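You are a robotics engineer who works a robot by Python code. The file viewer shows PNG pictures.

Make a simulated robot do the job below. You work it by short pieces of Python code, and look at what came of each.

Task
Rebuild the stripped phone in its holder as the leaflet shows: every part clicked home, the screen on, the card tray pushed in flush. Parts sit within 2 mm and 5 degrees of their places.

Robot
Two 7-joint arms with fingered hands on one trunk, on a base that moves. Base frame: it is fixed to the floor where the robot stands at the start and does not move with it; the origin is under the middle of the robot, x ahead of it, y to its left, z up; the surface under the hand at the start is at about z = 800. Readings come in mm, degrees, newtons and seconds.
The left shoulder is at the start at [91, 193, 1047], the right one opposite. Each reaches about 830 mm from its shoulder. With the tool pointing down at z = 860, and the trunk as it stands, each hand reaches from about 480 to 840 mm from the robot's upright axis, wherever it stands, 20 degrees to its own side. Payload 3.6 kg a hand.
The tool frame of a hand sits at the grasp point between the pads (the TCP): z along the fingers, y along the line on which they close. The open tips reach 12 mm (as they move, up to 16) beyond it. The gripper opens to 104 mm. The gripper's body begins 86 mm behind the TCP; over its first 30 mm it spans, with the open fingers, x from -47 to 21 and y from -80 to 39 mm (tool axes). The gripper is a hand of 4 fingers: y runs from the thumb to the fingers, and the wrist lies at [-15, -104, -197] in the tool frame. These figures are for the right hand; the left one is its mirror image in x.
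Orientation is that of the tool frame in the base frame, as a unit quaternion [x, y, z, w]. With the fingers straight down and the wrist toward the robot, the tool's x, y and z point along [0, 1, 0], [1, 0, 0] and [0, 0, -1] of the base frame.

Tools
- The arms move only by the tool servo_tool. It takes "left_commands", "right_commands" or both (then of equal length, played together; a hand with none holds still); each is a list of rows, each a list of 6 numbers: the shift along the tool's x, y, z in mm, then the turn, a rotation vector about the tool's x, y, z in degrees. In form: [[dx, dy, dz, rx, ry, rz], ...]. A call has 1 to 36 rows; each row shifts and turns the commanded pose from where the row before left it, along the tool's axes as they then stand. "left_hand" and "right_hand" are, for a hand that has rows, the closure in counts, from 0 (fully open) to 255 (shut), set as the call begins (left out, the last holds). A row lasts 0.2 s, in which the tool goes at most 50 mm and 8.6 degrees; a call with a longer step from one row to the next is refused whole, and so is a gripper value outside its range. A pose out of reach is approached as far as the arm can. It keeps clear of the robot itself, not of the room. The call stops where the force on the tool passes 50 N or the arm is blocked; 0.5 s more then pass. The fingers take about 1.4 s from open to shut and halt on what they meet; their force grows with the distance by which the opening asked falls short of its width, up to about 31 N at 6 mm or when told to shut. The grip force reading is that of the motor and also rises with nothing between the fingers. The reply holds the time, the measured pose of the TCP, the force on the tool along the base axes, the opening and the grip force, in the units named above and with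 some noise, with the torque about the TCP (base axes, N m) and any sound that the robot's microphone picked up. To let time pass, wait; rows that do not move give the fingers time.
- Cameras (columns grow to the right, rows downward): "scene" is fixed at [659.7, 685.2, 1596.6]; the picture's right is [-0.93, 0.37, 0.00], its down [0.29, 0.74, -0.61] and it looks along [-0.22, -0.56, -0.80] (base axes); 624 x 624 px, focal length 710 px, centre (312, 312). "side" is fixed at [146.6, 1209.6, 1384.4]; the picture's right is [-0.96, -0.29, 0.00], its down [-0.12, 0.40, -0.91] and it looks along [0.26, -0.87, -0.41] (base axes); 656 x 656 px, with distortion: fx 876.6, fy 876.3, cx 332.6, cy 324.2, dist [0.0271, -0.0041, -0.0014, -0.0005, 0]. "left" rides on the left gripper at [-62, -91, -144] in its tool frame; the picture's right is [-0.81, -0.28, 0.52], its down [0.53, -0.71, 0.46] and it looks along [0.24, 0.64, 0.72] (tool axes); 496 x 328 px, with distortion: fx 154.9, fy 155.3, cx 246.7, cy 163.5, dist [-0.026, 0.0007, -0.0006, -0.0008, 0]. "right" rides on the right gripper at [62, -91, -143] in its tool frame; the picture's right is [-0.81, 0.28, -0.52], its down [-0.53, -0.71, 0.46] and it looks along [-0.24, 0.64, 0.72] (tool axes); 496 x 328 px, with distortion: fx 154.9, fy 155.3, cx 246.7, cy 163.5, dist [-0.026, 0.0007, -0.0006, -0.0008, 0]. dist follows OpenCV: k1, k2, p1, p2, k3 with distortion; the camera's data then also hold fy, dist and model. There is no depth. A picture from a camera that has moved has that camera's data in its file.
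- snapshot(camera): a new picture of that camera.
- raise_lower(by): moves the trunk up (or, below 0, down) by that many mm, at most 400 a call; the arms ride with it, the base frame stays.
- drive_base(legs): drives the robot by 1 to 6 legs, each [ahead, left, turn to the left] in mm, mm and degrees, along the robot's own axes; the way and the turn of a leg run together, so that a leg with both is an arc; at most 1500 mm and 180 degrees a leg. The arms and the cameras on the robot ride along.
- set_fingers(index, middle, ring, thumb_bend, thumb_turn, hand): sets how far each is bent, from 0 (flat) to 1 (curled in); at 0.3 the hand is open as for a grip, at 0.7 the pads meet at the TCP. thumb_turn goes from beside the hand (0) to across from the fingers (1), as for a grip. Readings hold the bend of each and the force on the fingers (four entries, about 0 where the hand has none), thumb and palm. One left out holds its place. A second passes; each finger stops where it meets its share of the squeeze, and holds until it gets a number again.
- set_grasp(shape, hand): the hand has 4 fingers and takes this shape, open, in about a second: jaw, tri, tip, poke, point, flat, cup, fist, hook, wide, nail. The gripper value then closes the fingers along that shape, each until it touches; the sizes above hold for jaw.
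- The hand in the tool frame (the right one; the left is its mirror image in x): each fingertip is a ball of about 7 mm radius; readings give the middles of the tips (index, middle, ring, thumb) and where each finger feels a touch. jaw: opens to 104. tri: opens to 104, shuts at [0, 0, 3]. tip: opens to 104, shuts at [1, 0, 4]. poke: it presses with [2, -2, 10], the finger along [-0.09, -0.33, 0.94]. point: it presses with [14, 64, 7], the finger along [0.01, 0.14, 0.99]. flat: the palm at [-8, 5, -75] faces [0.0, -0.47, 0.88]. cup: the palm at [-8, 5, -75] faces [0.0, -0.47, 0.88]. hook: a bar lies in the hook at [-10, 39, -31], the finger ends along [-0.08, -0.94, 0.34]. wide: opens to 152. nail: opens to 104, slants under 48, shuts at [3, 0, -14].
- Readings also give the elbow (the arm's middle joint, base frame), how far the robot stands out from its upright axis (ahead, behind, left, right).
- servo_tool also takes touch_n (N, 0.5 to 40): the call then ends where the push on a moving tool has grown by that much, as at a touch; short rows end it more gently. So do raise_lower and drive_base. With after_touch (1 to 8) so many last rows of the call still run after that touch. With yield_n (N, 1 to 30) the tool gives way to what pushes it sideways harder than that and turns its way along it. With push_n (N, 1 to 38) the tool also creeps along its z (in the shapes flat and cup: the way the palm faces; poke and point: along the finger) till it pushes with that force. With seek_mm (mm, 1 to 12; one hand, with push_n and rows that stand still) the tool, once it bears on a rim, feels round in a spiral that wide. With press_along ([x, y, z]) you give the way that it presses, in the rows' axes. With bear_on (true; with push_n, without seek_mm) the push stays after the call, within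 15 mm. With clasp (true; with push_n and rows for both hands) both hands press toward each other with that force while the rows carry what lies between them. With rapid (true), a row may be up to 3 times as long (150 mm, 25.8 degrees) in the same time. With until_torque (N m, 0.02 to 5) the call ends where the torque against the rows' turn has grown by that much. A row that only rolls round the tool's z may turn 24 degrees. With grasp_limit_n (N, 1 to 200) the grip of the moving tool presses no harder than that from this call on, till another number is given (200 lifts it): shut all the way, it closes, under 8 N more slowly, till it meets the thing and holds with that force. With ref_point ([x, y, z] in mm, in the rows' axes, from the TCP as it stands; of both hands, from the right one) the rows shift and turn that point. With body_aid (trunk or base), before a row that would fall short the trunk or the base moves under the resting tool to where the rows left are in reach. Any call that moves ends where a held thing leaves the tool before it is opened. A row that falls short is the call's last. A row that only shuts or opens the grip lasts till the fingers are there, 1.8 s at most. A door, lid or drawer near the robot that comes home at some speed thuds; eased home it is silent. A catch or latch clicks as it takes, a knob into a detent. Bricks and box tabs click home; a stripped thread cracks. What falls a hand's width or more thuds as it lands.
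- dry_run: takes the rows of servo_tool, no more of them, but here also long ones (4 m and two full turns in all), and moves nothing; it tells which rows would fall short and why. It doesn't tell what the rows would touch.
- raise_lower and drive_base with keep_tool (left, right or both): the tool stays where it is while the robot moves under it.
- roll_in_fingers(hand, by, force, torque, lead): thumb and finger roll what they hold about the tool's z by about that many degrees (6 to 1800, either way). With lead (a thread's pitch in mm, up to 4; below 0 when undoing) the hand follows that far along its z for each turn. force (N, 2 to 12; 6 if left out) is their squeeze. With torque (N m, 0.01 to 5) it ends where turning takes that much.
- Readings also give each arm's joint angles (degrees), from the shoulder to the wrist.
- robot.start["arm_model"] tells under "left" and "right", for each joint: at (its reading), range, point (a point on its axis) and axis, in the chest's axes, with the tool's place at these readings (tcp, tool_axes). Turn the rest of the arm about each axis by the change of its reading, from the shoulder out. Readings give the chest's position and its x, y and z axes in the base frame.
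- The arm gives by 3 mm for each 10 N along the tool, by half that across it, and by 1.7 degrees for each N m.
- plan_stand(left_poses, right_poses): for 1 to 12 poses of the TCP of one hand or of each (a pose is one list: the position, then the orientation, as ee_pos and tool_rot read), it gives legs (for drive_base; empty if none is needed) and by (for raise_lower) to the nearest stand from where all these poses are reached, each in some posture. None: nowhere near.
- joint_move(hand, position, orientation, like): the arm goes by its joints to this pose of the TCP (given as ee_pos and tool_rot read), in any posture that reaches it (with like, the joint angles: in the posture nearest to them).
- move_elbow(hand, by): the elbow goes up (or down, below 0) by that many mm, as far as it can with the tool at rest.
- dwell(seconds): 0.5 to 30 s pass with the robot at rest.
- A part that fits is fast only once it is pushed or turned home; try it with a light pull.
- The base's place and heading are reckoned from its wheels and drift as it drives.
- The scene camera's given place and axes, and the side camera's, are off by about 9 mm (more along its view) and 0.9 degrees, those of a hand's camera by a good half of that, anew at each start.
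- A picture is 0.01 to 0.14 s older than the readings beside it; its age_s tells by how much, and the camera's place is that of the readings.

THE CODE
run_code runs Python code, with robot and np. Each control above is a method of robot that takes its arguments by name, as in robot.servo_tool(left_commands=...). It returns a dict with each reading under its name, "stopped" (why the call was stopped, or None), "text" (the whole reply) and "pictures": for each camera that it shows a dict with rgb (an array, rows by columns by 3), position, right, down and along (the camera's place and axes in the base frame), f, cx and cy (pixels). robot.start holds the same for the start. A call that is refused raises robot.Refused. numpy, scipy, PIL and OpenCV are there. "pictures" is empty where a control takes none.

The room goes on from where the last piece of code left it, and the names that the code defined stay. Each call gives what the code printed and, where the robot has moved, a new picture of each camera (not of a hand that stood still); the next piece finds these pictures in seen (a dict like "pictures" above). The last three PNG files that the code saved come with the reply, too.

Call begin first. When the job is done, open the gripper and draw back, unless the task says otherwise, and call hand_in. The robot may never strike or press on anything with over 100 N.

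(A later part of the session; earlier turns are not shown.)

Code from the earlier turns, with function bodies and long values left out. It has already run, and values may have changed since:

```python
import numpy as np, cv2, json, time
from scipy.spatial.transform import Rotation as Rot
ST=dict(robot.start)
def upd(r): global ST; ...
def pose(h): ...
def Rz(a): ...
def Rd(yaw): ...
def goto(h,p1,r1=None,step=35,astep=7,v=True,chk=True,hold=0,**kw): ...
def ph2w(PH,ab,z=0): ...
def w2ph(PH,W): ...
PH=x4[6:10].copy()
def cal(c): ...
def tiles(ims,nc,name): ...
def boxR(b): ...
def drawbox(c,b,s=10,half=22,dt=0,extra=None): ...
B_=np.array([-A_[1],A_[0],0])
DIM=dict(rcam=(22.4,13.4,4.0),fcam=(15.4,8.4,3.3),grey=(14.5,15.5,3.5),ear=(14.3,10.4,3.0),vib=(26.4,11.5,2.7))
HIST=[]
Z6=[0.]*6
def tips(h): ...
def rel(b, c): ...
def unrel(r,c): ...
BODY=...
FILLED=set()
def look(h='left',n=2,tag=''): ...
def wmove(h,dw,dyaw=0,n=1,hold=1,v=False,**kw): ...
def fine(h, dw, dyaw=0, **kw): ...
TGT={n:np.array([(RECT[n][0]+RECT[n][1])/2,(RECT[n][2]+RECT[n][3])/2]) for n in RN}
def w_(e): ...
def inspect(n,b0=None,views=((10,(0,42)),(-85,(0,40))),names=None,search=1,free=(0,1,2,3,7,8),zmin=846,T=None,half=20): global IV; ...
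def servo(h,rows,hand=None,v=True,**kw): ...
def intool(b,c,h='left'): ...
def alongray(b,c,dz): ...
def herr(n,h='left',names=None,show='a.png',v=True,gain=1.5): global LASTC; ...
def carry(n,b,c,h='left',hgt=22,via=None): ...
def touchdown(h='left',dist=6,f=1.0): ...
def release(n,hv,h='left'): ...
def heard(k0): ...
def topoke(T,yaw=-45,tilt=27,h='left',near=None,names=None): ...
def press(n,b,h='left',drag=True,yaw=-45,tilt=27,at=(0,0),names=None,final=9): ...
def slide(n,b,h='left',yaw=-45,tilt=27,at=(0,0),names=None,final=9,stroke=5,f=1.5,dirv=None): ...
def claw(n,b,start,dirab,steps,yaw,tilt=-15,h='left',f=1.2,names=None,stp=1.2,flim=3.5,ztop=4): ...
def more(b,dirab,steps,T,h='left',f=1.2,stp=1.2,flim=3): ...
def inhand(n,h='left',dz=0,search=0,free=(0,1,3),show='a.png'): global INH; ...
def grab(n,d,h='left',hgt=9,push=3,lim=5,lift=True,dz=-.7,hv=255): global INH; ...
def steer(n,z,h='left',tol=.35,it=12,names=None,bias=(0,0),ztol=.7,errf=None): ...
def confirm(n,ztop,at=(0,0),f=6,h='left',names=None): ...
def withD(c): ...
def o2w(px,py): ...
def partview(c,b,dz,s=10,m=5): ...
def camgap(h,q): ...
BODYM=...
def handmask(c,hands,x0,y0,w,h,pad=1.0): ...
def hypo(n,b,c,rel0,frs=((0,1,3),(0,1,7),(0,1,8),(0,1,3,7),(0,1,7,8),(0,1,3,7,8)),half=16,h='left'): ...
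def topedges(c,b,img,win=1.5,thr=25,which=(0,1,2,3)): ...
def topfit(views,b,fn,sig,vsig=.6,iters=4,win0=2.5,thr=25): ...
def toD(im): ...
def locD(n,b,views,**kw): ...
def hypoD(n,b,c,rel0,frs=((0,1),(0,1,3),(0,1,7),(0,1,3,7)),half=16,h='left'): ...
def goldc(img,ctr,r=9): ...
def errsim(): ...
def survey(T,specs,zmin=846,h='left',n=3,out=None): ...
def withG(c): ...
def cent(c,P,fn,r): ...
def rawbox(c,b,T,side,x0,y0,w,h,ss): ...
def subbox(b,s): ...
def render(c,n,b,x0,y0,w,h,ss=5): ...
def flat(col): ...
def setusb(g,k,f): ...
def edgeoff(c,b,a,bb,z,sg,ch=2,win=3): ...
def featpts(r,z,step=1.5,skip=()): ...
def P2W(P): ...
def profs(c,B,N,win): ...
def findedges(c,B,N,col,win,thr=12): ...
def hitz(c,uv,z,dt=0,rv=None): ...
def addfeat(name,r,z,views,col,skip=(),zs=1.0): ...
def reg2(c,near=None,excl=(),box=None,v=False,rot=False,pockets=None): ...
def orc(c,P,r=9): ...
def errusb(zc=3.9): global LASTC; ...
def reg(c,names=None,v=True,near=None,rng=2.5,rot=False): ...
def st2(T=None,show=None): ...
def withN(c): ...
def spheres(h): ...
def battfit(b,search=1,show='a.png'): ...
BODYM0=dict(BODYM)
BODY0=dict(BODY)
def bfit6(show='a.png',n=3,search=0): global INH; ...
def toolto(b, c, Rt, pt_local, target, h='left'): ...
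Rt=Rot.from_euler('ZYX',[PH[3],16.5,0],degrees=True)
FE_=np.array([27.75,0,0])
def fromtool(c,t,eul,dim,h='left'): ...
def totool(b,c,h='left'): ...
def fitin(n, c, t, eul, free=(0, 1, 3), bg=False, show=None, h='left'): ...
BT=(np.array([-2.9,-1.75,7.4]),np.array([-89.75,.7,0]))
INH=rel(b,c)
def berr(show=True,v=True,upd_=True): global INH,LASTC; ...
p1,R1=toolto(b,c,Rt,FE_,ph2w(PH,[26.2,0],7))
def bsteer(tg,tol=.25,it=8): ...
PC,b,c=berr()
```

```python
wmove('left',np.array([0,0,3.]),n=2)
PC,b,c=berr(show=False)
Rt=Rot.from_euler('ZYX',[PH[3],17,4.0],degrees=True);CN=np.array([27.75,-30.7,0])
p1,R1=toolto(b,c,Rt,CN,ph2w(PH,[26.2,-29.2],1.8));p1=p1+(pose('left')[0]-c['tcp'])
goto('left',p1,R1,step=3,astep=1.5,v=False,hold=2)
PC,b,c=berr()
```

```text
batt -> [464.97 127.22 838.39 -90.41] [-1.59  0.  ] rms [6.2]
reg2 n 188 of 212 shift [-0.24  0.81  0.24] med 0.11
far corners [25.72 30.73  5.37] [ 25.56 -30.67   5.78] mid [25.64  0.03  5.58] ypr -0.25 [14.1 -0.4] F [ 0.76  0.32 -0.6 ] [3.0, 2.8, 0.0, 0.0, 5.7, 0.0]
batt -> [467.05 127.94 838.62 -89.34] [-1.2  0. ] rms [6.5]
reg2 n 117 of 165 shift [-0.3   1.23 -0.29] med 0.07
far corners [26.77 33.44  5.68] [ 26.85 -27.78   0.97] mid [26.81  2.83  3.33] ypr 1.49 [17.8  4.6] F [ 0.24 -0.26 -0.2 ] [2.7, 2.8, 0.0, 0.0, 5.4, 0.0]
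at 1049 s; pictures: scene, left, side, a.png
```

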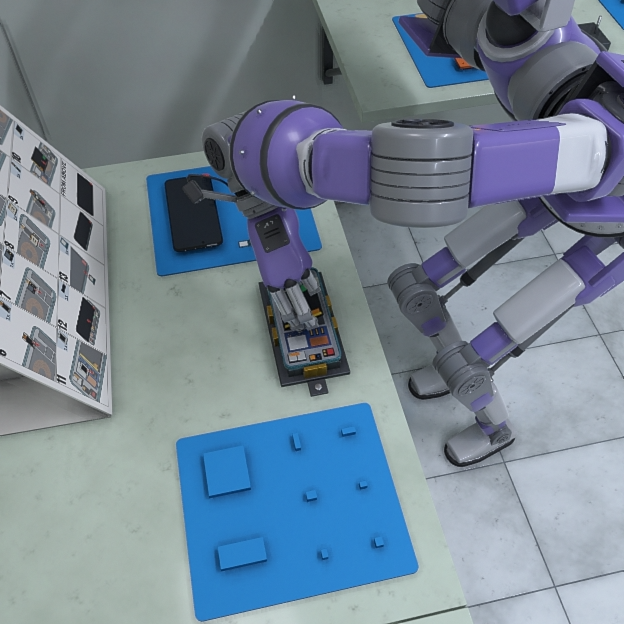

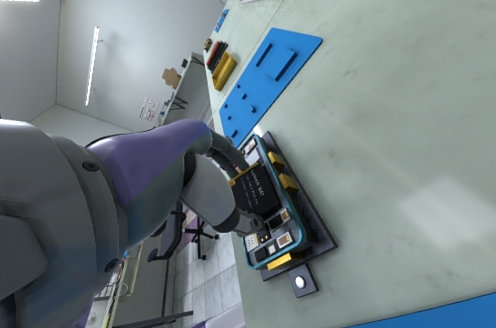

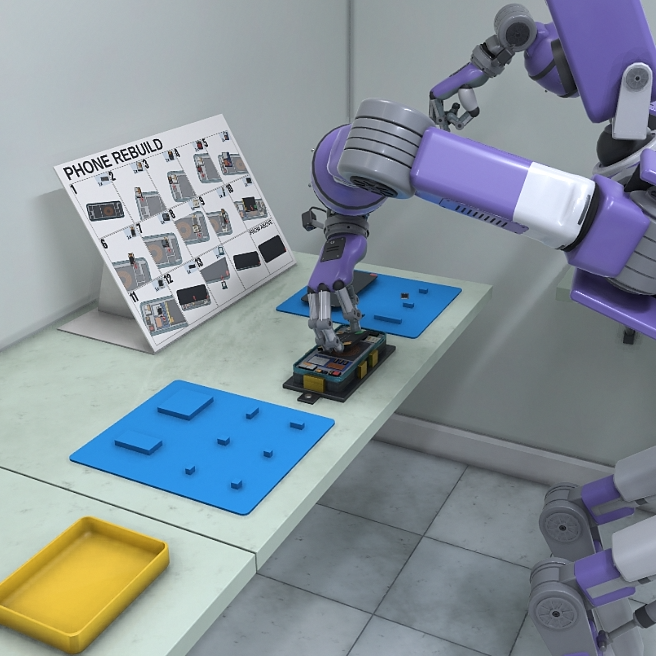

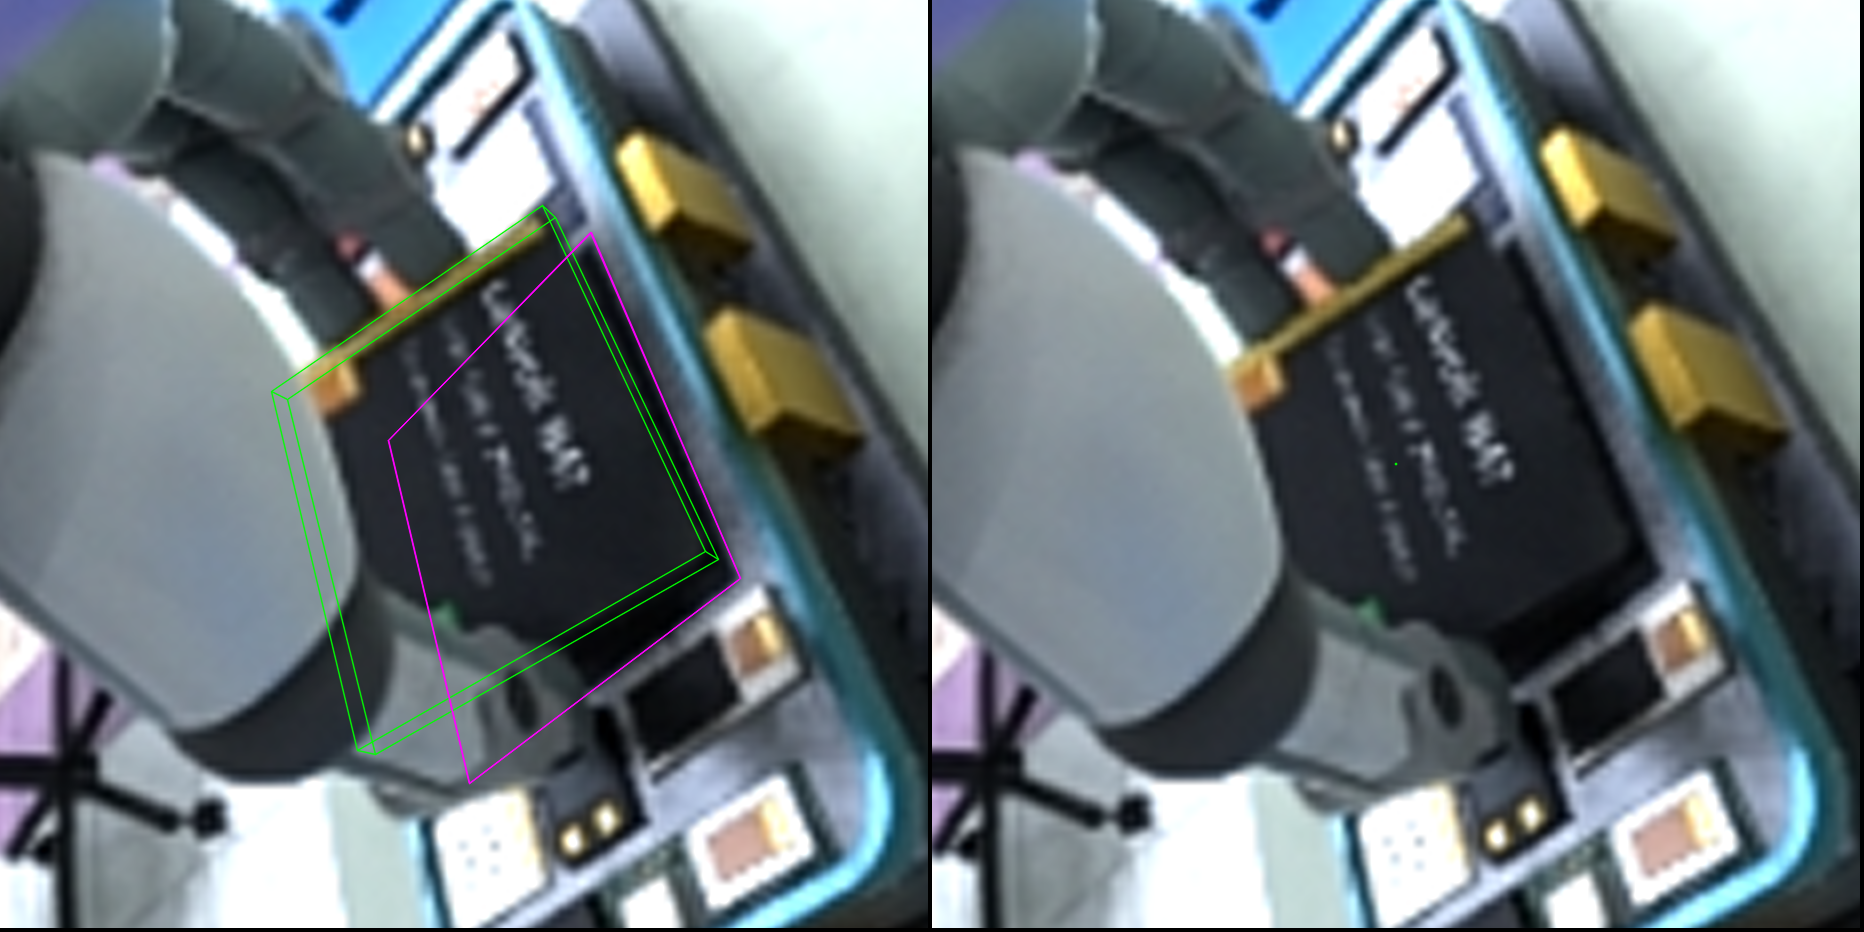

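```python
lever=ph2w(PH,PC[1,:2],PC[1,2])-c['tcp'];dy=-.7
wmove('left',w_([-.5,-1.2,0])-(Rz(dy).apply(lever)-lever),dy,n=2)
PC,b,c=berr(show=False)
wmove('left',np.array([0,0,-(PC[1,2]+1.1)]),n=4,touch_n=1.2,v=True)
PC,b,c=berr()
```

```text
batt -> [467.28 126.05 837.41 -89.35] [-1.09  0.  ] rms [6.4]
reg2 n 111 of 153 shift [-0.83  1.63  0.76] med 0.1
far corners [27.03 31.94  5.63] [ 26.42 -29.28   0.96] mid [26.73  1.33  3.3 ] ypr 0.83 [17.8  4.6] F [ 0.41 -0.04 -0.4 ] [2.6, 2.9, 0.1, 0.1, 5.4, 0.0]
t=1051.2 pos=[467.9, 130.0, 845.4] F=[0.4, 0.8, 0.6] w=57.0 gf=5.9 STOP: stopped in row 5 (left hand): the force on the tool changed by as much as was asked; the commanded pose now li | left_touch: [[-8.5, 30.0, 4.4], [9.5, 30.0, 4.2], None, [-0.5, -32.6, 3.4]]
batt -> [467.06 126.83 837.09 -89.86] [-1.43  0.  ] rms [6.2]
reg2 n 107 of 155 shift [0.08 0.51 0.34] med 0.07
far corners [27.94 31.44  4.96] [ 26.79 -29.79   0.55] mid [27.36  0.83  2.76] ypr 0.23 [17.6  4.3] F [0.27 0.85 0.6 ] [2.6, 2.9, 0.0, 0.0, 6.3, 0.0]
at 1051 s; pictures: scene, side, a.png
```

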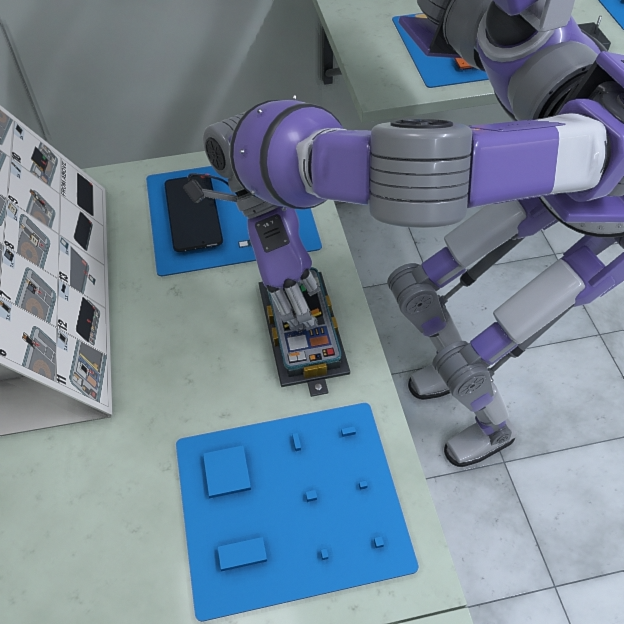

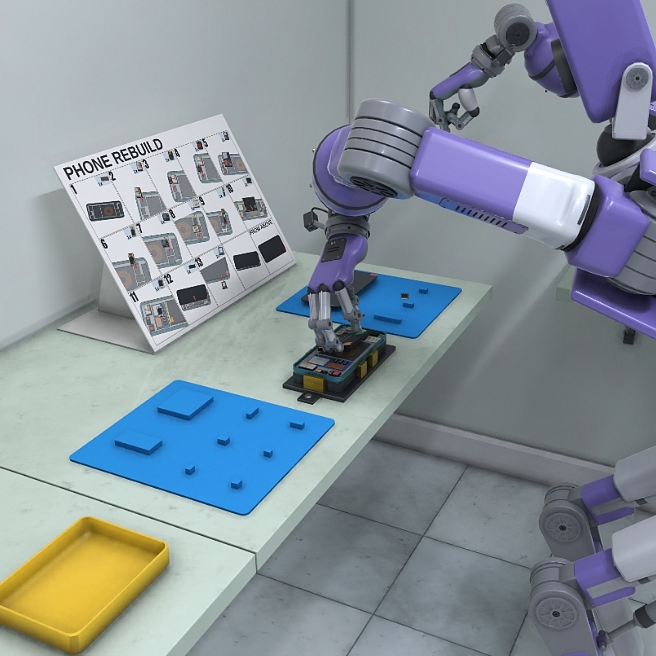

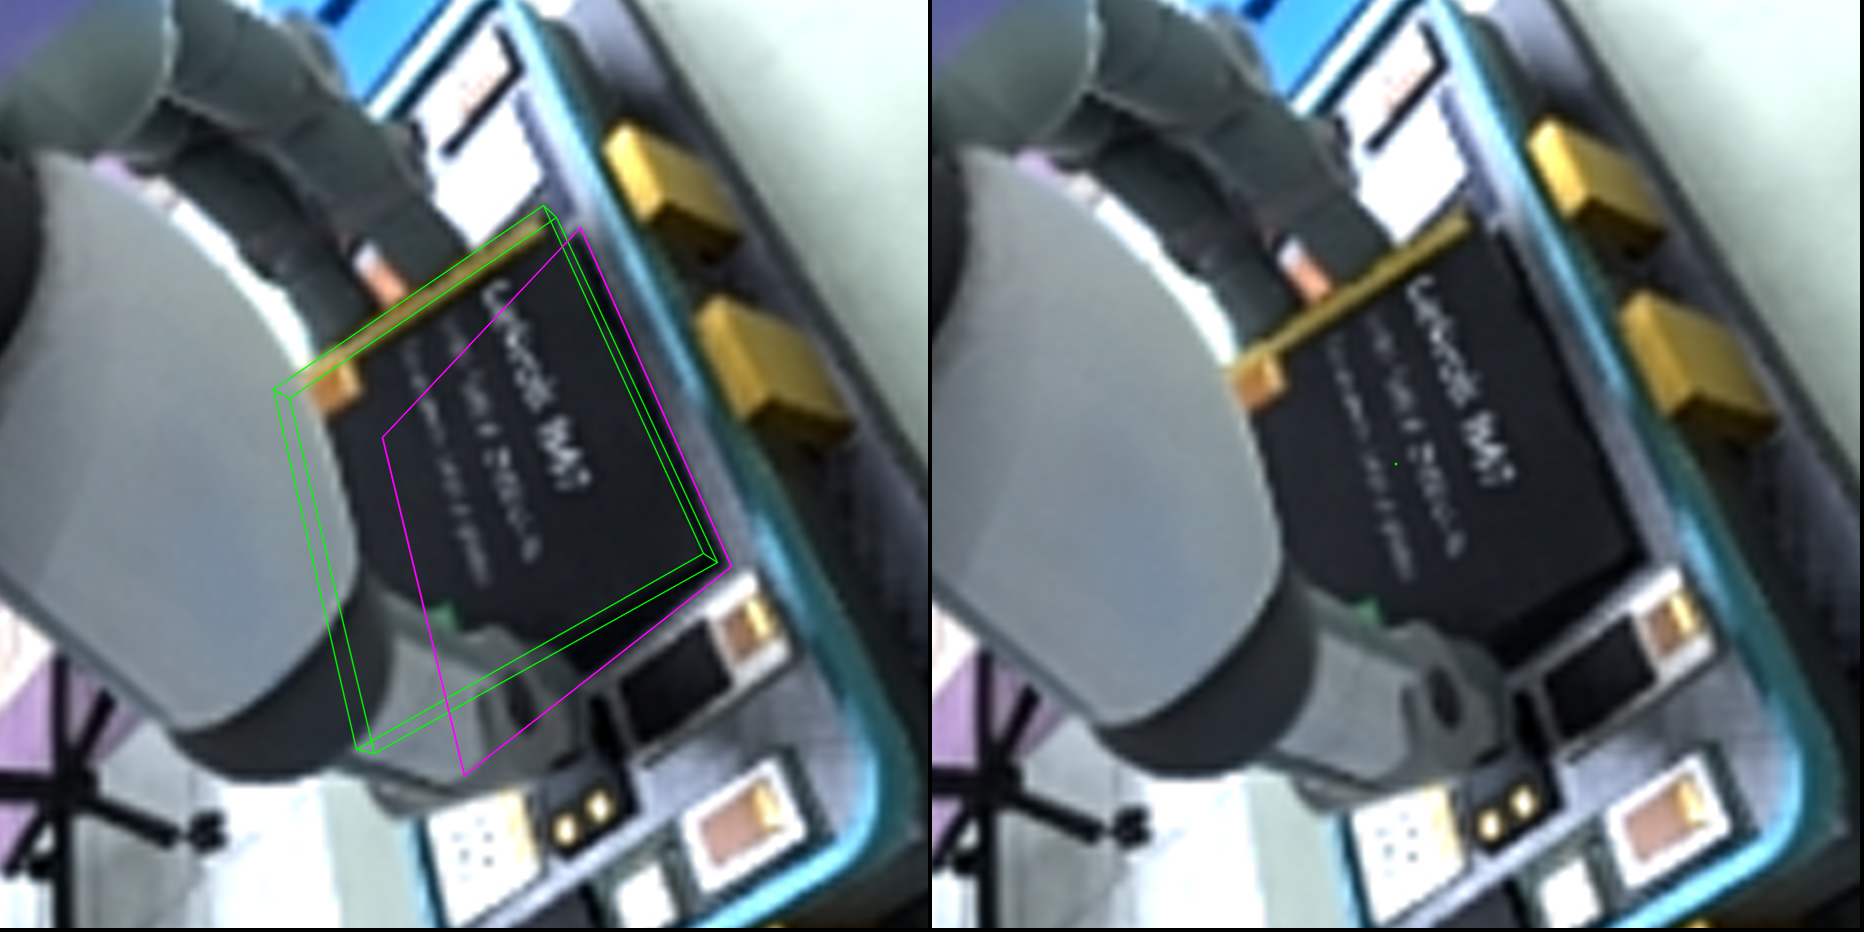

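```python
R=pose('left')[1];rv=R.inv().apply(B_*3.0)
servo('left',[[*map(float,R.inv().apply([0,0,.15])),*map(float,rv/3)]]*3+[Z6],ref_point=[0,0,8])
PC,b,c=berr(show=False)
for i in range(3):
    r=wmove('left',w_([.65,-.6,0]),n=2,hold=2,v=True)
    PC,b,c=berr(show=True)
    if np.array(r['left_mean force'])@w_([-.7,.7,0])>.8: break
```

```text
t=1052.1 pos=[467.6, 129.9, 845.9] F=[0.8, 0.0, 0.7] w=57.0 gf=5.3 | left_touch: [[-9.3, 30.0, 3.8], [8.9, 30.1, 3.8], None, [0.3, -32.4, 3.0]]
batt -> [466.84 126.15 838.05 -89.41] [-2.11  0.  ] rms [6.6]
reg2 n 111 of 159 shift [ 0.05  0.99 -0.18] med 0.09
far corners [27.05 31.55  4.11] [ 26.19 -29.69  -0.24] mid [26.62  0.93  1.93] ypr 0.66 [19.8  4.3] F [0.79 0.13 0.7 ] [2.7, 2.8, 0.0, 0.0, 5.5, 0.1]
t=1053.0 pos=[469.1, 129.1, 844.9] F=[0.6, 0.2, -0.8] w=58.0 gf=6.0 meanF=[0.13, -0.3, -0.05] | left_touch: [[-9.2, 30.4, 4.2], [7.9, 29.7, 4.0], None, [0.4, -31.8, 4.1]]
batt -> [467.6  126.51 836.97 -90.77] [-2.37  0.  ] rms [6.5]
reg2 n 103 of 155 shift [0.3  0.29 0.55] med 0.07
far corners [28.61 30.71  3.84] [ 26.33 -30.53  -0.01] mid [27.47  0.09  1.92] ypr -0.84 [19.7  3.8] F [ 0.56  0.29 -0.8 ] [2.5, 2.9, 0.1, 0.0, 5.3, 0.0]
t=1054.1 pos=[469.5, 127.2, 845.2] F=[-0.1, -0.1, -0.3] w=56.8 gf=6.3 meanF=[0.07, 0.28, -0.12] | left_touch: [[-8.5, 29.5, 3.7], [7.8, 29.4, 4.0], None, [0.0, -32.1, 2.4]]
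batt -> [468.74 124.5  837.19 -90.45] [-1.17  0.  ] rms [6.2]
reg2 n 101 of 152 shift [0.06 1.57 0.62] med 0.12
far corners [28.8  30.22  3.33] [ 26.9  -31.03  -0.5 ] mid [27.85 -0.4   1.42] ypr -0.42 [20.8  3.8] F [-0.08 -0.11 -0.3 ] [2.8, 2.6, 0.0, 0.0, 5.6, 0.0]
t=1055.0 pos=[471.0, 127.7, 844.6] F=[-0.1, 0.6, 0.6] w=57.5 gf=6.1 meanF=[-0.63, 0.46, -0.05] | left_touch: [[-8.7, 29.8, 3.4], [7.9, 29.9, 4.5], None, [-0.2, -31.2, 3.0]]
batt -> [469.98 124.4  836.52 -89.53] [-1.49  0.  ] rms [6.3]
reg2 n 99 of 150 shift [-0.46  0.96  1.78] med 0.12
far corners [29.57 30.14  3.89] [ 28.52 -31.11  -0.21] mid [29.05 -0.48  1.84] ypr 0.45 [20.5  4.1] F [-0.19  0.58  0.6 ] [3.0, 2.7, 0.0, 0.0, 5.4, 0.1]
at 1055 s; pictures: scene, side, a.png
```

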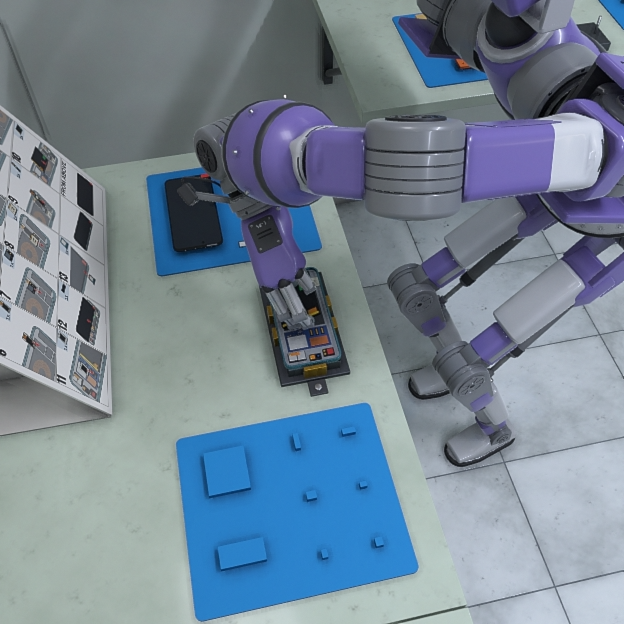

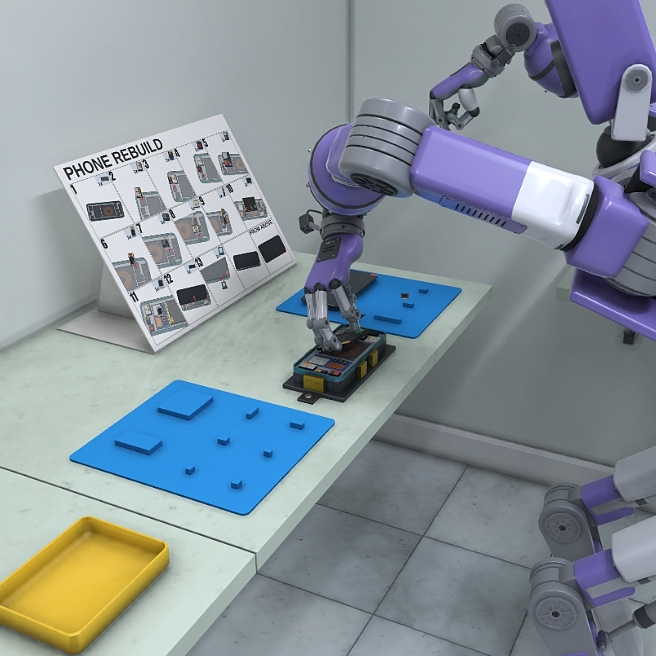

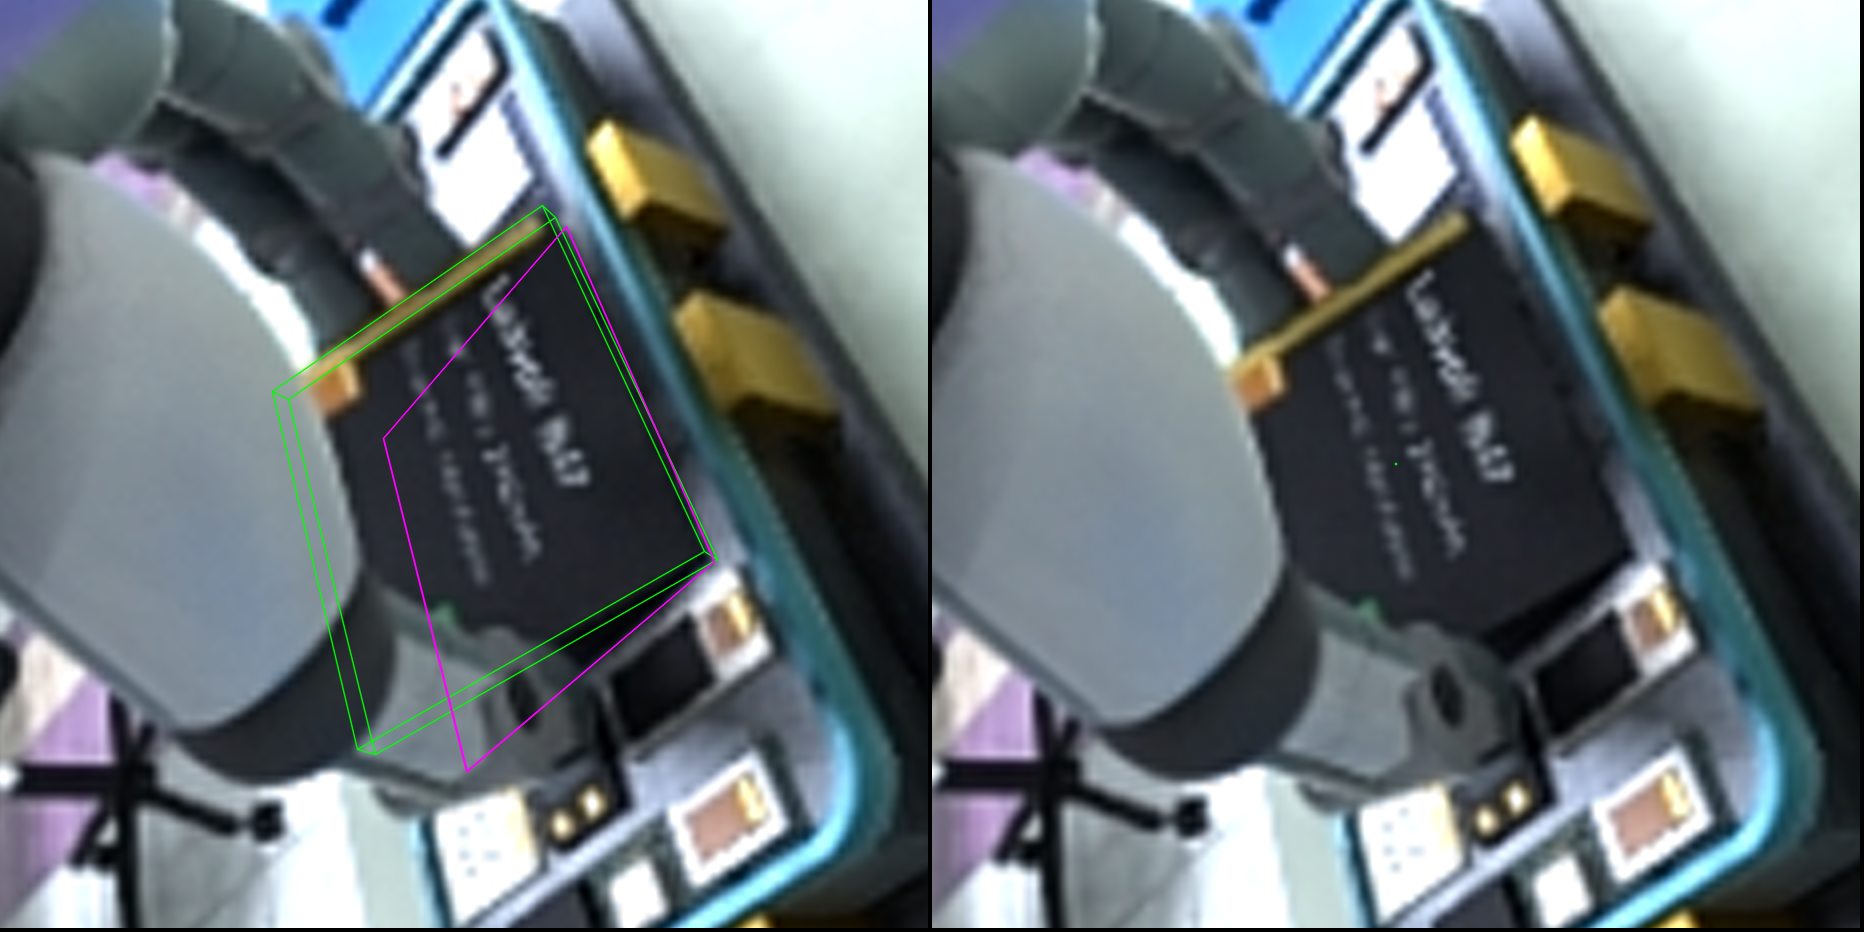

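```python
Pc,b,c=berr()
```

```text
batt -> [469.98 124.4  836.52 -89.54] [-1.51  0.  ] rms [6.5]
reg2 n 99 of 150 shift [-0.45  0.94  1.83] med 0.11
far corners [29.6  30.12  3.95] [ 28.55 -31.13  -0.15] mid [29.07 -0.51  1.9 ] ypr 0.45 [20.4  4.1] F [-0.19  0.58  0.6 ] [3.0, 2.7, 0.0, 0.0, 5.4, 0.1]
at 1055 s; pictures: a.png
```

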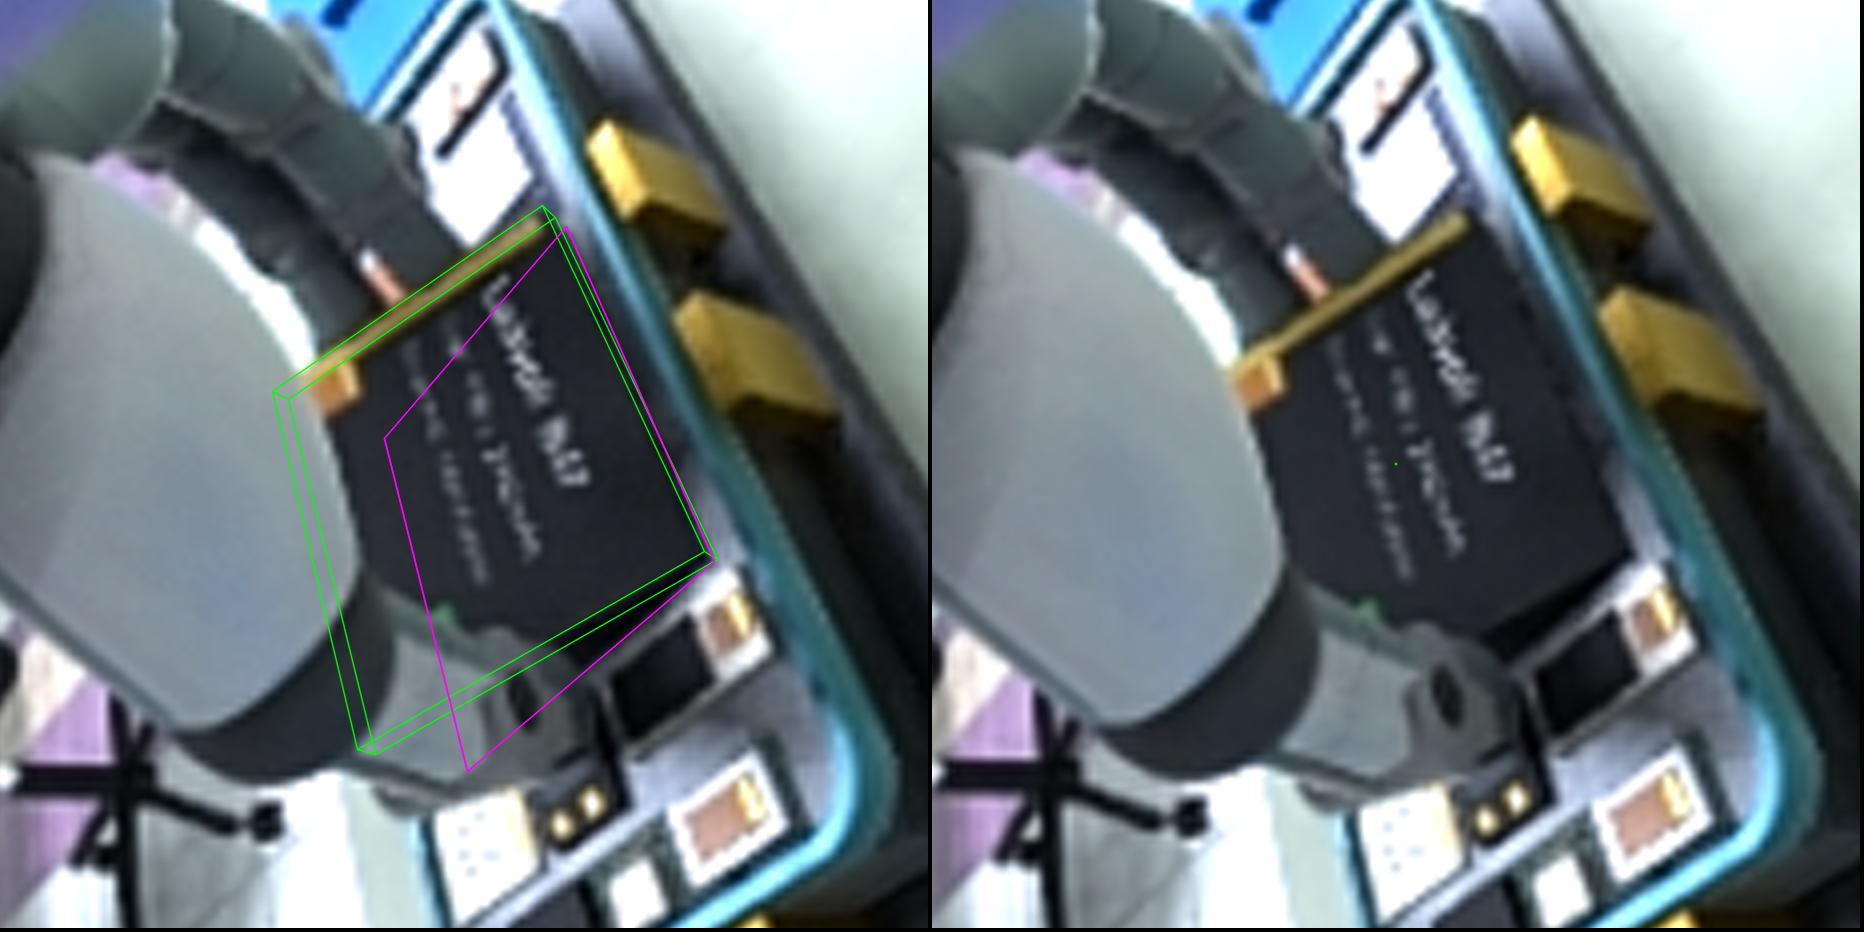

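```python
fine('left',w_([-1.2,0.1,0]))
Pc,b,c=berr()
print(tips('left'),ST['left_wrist_force'])
```

```text
batt -> [467.98 124.28 836.65 -89.43] [-2.13  0.  ] rms [6.9]
reg2 n 100 of 154 shift [0.2  1.59 1.7 ] med 0.11
far corners [28.56 30.2   4.27] [ 27.62 -31.05   0.11] mid [28.09 -0.42  2.19] ypr 0.53 [19.8  4.1] F [ 1.21 -0.62 -0.1 ] [2.9, 2.5, 0.0, 0.1, 5.4, 0.0]
idx [-8.  35.2  3.9] th [  0.3 -36.9   2.6] ff [2.9, 2.5, 0.0, 0.1, 5.4, 0.0] [1.1, -0.8, -0.1]
at 1056 s; pictures: scene, side, a.png
```

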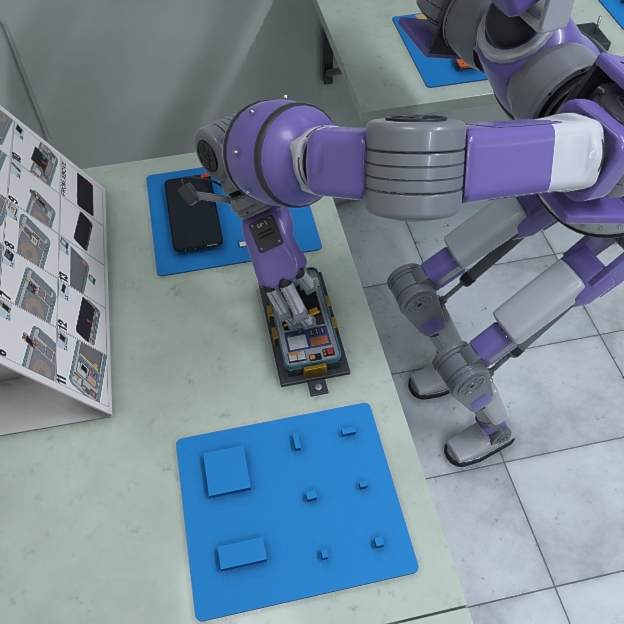

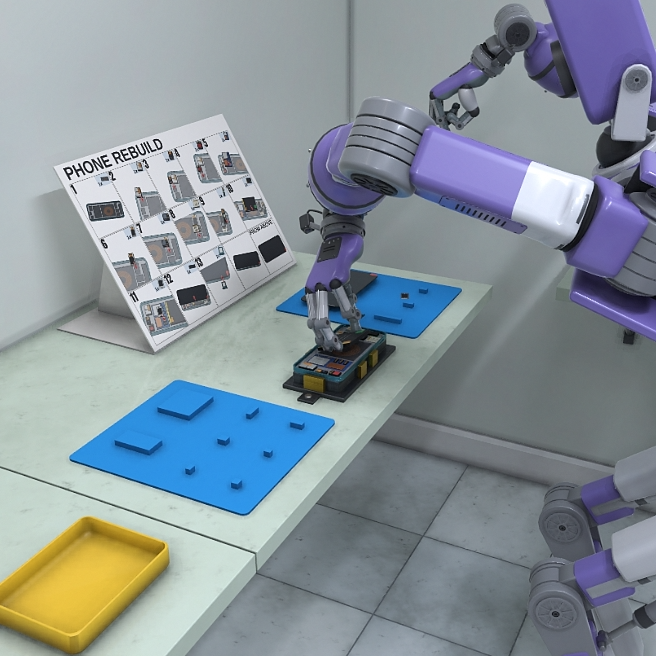

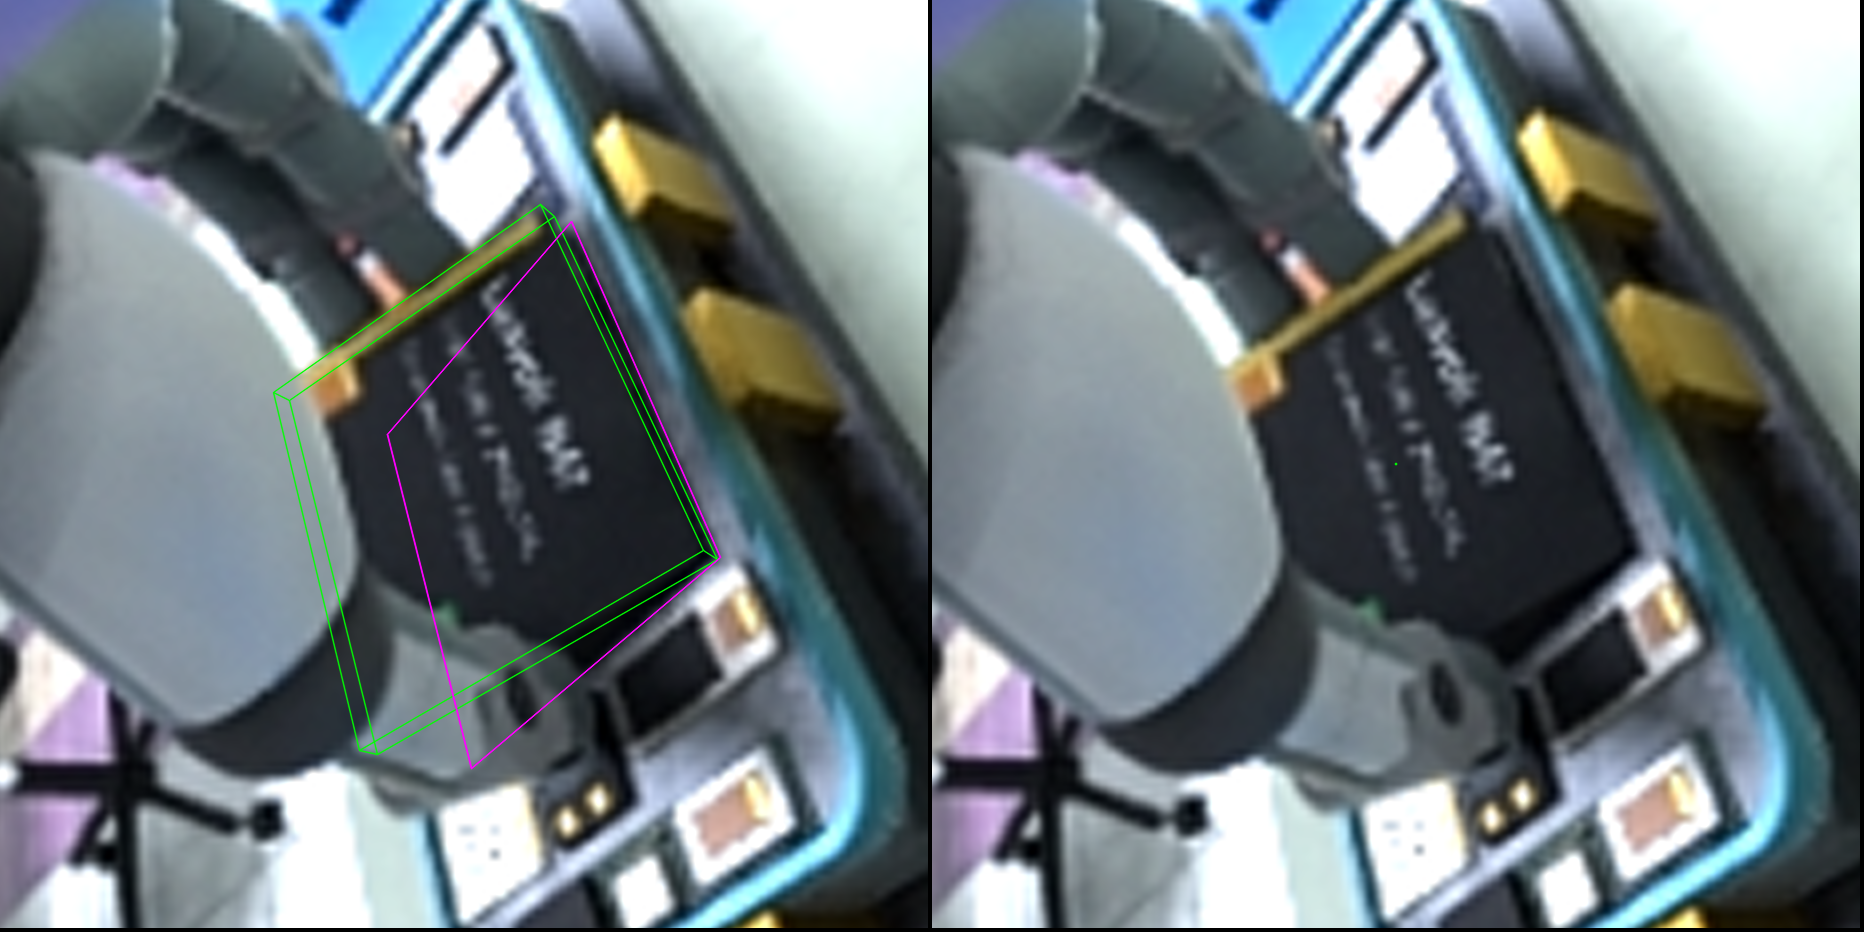

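```python
k0=len(HIST)
r=servo('left',[Z6]*4,hand=85);print(tips('left'))
FILLED.add('batt')
c=reg2(look('left',3),near=np.array([20,0]),rot=True)
cc=dict(c);cc['rgb']=np.clip(c['rgbf']*1.6,0,255).astype(np.uint8)
bt=np.r_[ph2w(PH,TGT['batt'],-1),PH[3],DIM['batt'],0,0]
print(TGT['batt'],DIM['batt'],b)
pk=np.r_[ph2w(PH,[0,0],0),PH[3],56.3,62.2,.01,0,0]
tiles([drawbox(cc,pk,8,58),drawbox(cc,pk*[1,1,1,1,1e-3,1e-3,1e-3,1,1],8,58)],2,'a.png')
```

```text
t=1057.7 pos=[469.0, 127.4, 845.0] F=[0.0, -0.2, 0.2] w=70.4 gf=0.1 meanF=[0.04, -0.28, -0.14]
idx [-7.5 41.1  3.8] th [  0.8 -43.2   3.3] ff [0.0, 0.1, 0.0, 0.1, 0.0, 0.1]
[-0. -0.] (np.float64(55.5), np.float64(61.4), np.float64(4.2)) [469.19 127.25 837.27  -8.49  55.5   61.4    4.2   19.82   4.13]
at 1058 s; pictures: scene, left, side, a.png
```

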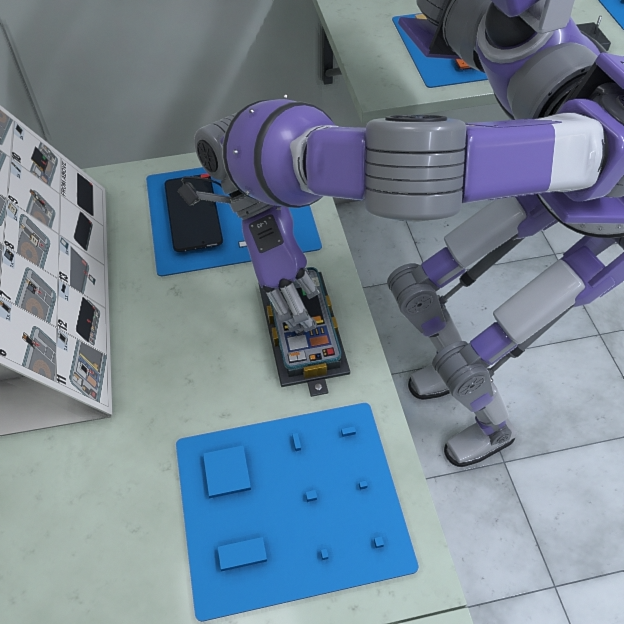

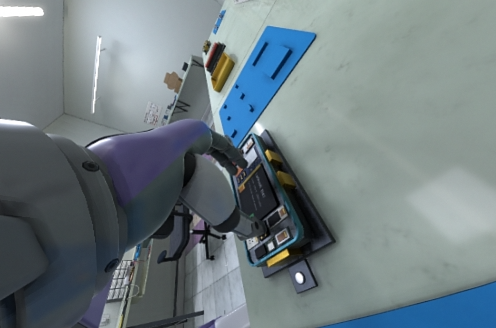

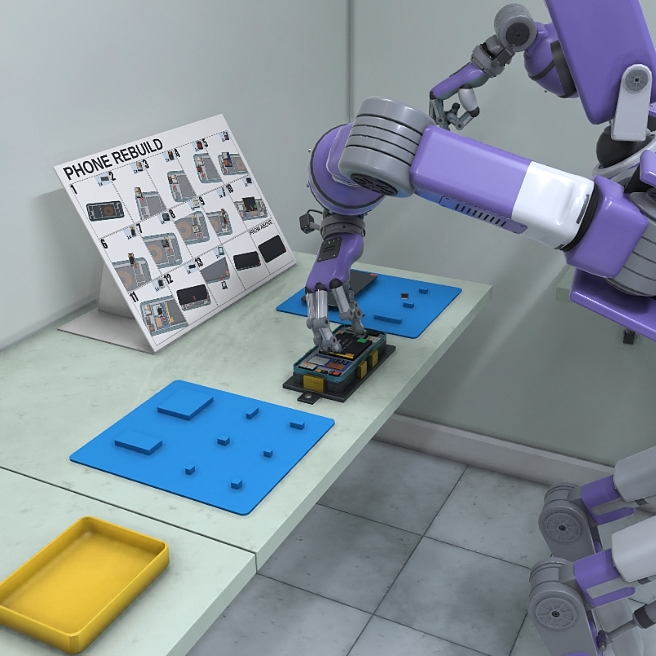

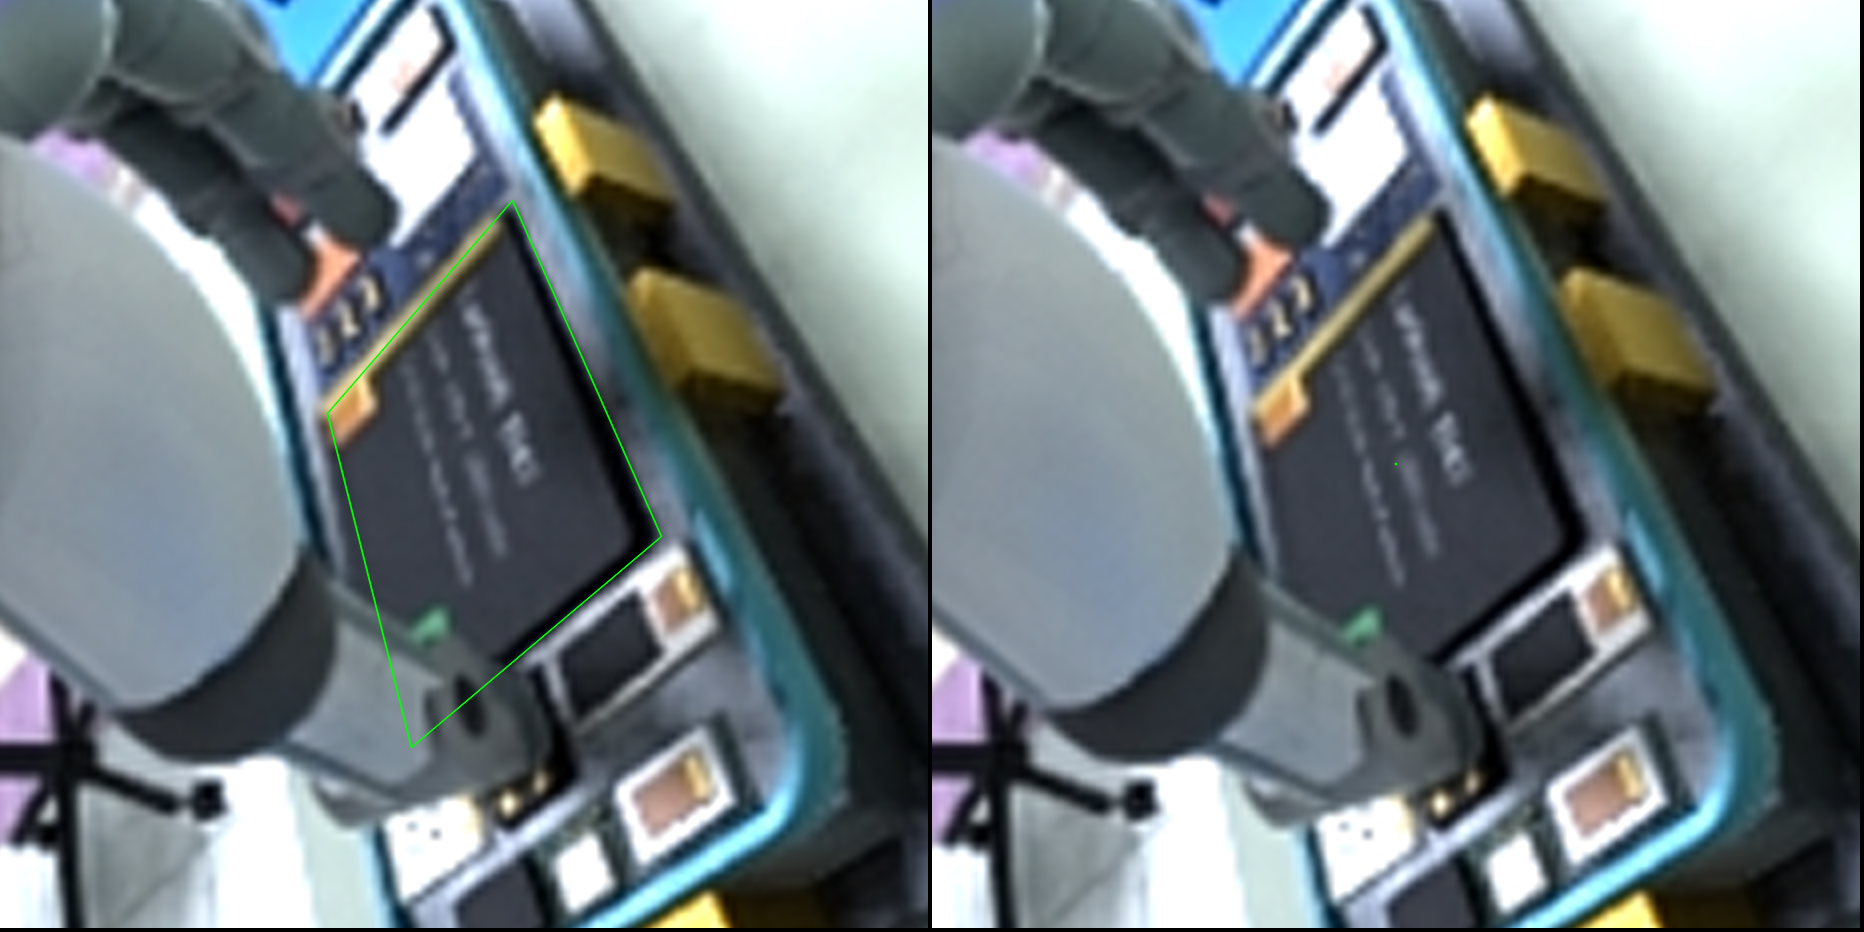

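```python
wmove('left',np.array([0,0,8.]),n=2,hold=0);wmove('left',np.array([0,0,35.]),n=2,hold=0)
BODYM['left']=BODYM0['left']; BODY['left']=BODY0['left']
goto('left',pose('left')[0]+[0,0,15],Rd(50),v=False)
upd(robot.set_grasp(shape='poke',hand='left'))
bB=inspect('batt',views=((40,(0,38)),(0,(0,42)),(-85,(0,40))),half=40)
```

```text
reg2 n 231 of 237 shift [-0.09  0.83  0.41] med 0.08
reg2 n 256 of 266 shift [ 1.4  -0.6   0.61] med 0.09
reg2 n 222 of 248 shift [-1.22 -1.42  0.88] med 0.07
batt in phone: err a,b,z [ 0.08 -0.78 -0.87] yaw -0.62 pitch,roll [-0.29 -0.27]
at 1069 s; pictures: scene, left, side, a.png, b.png
```

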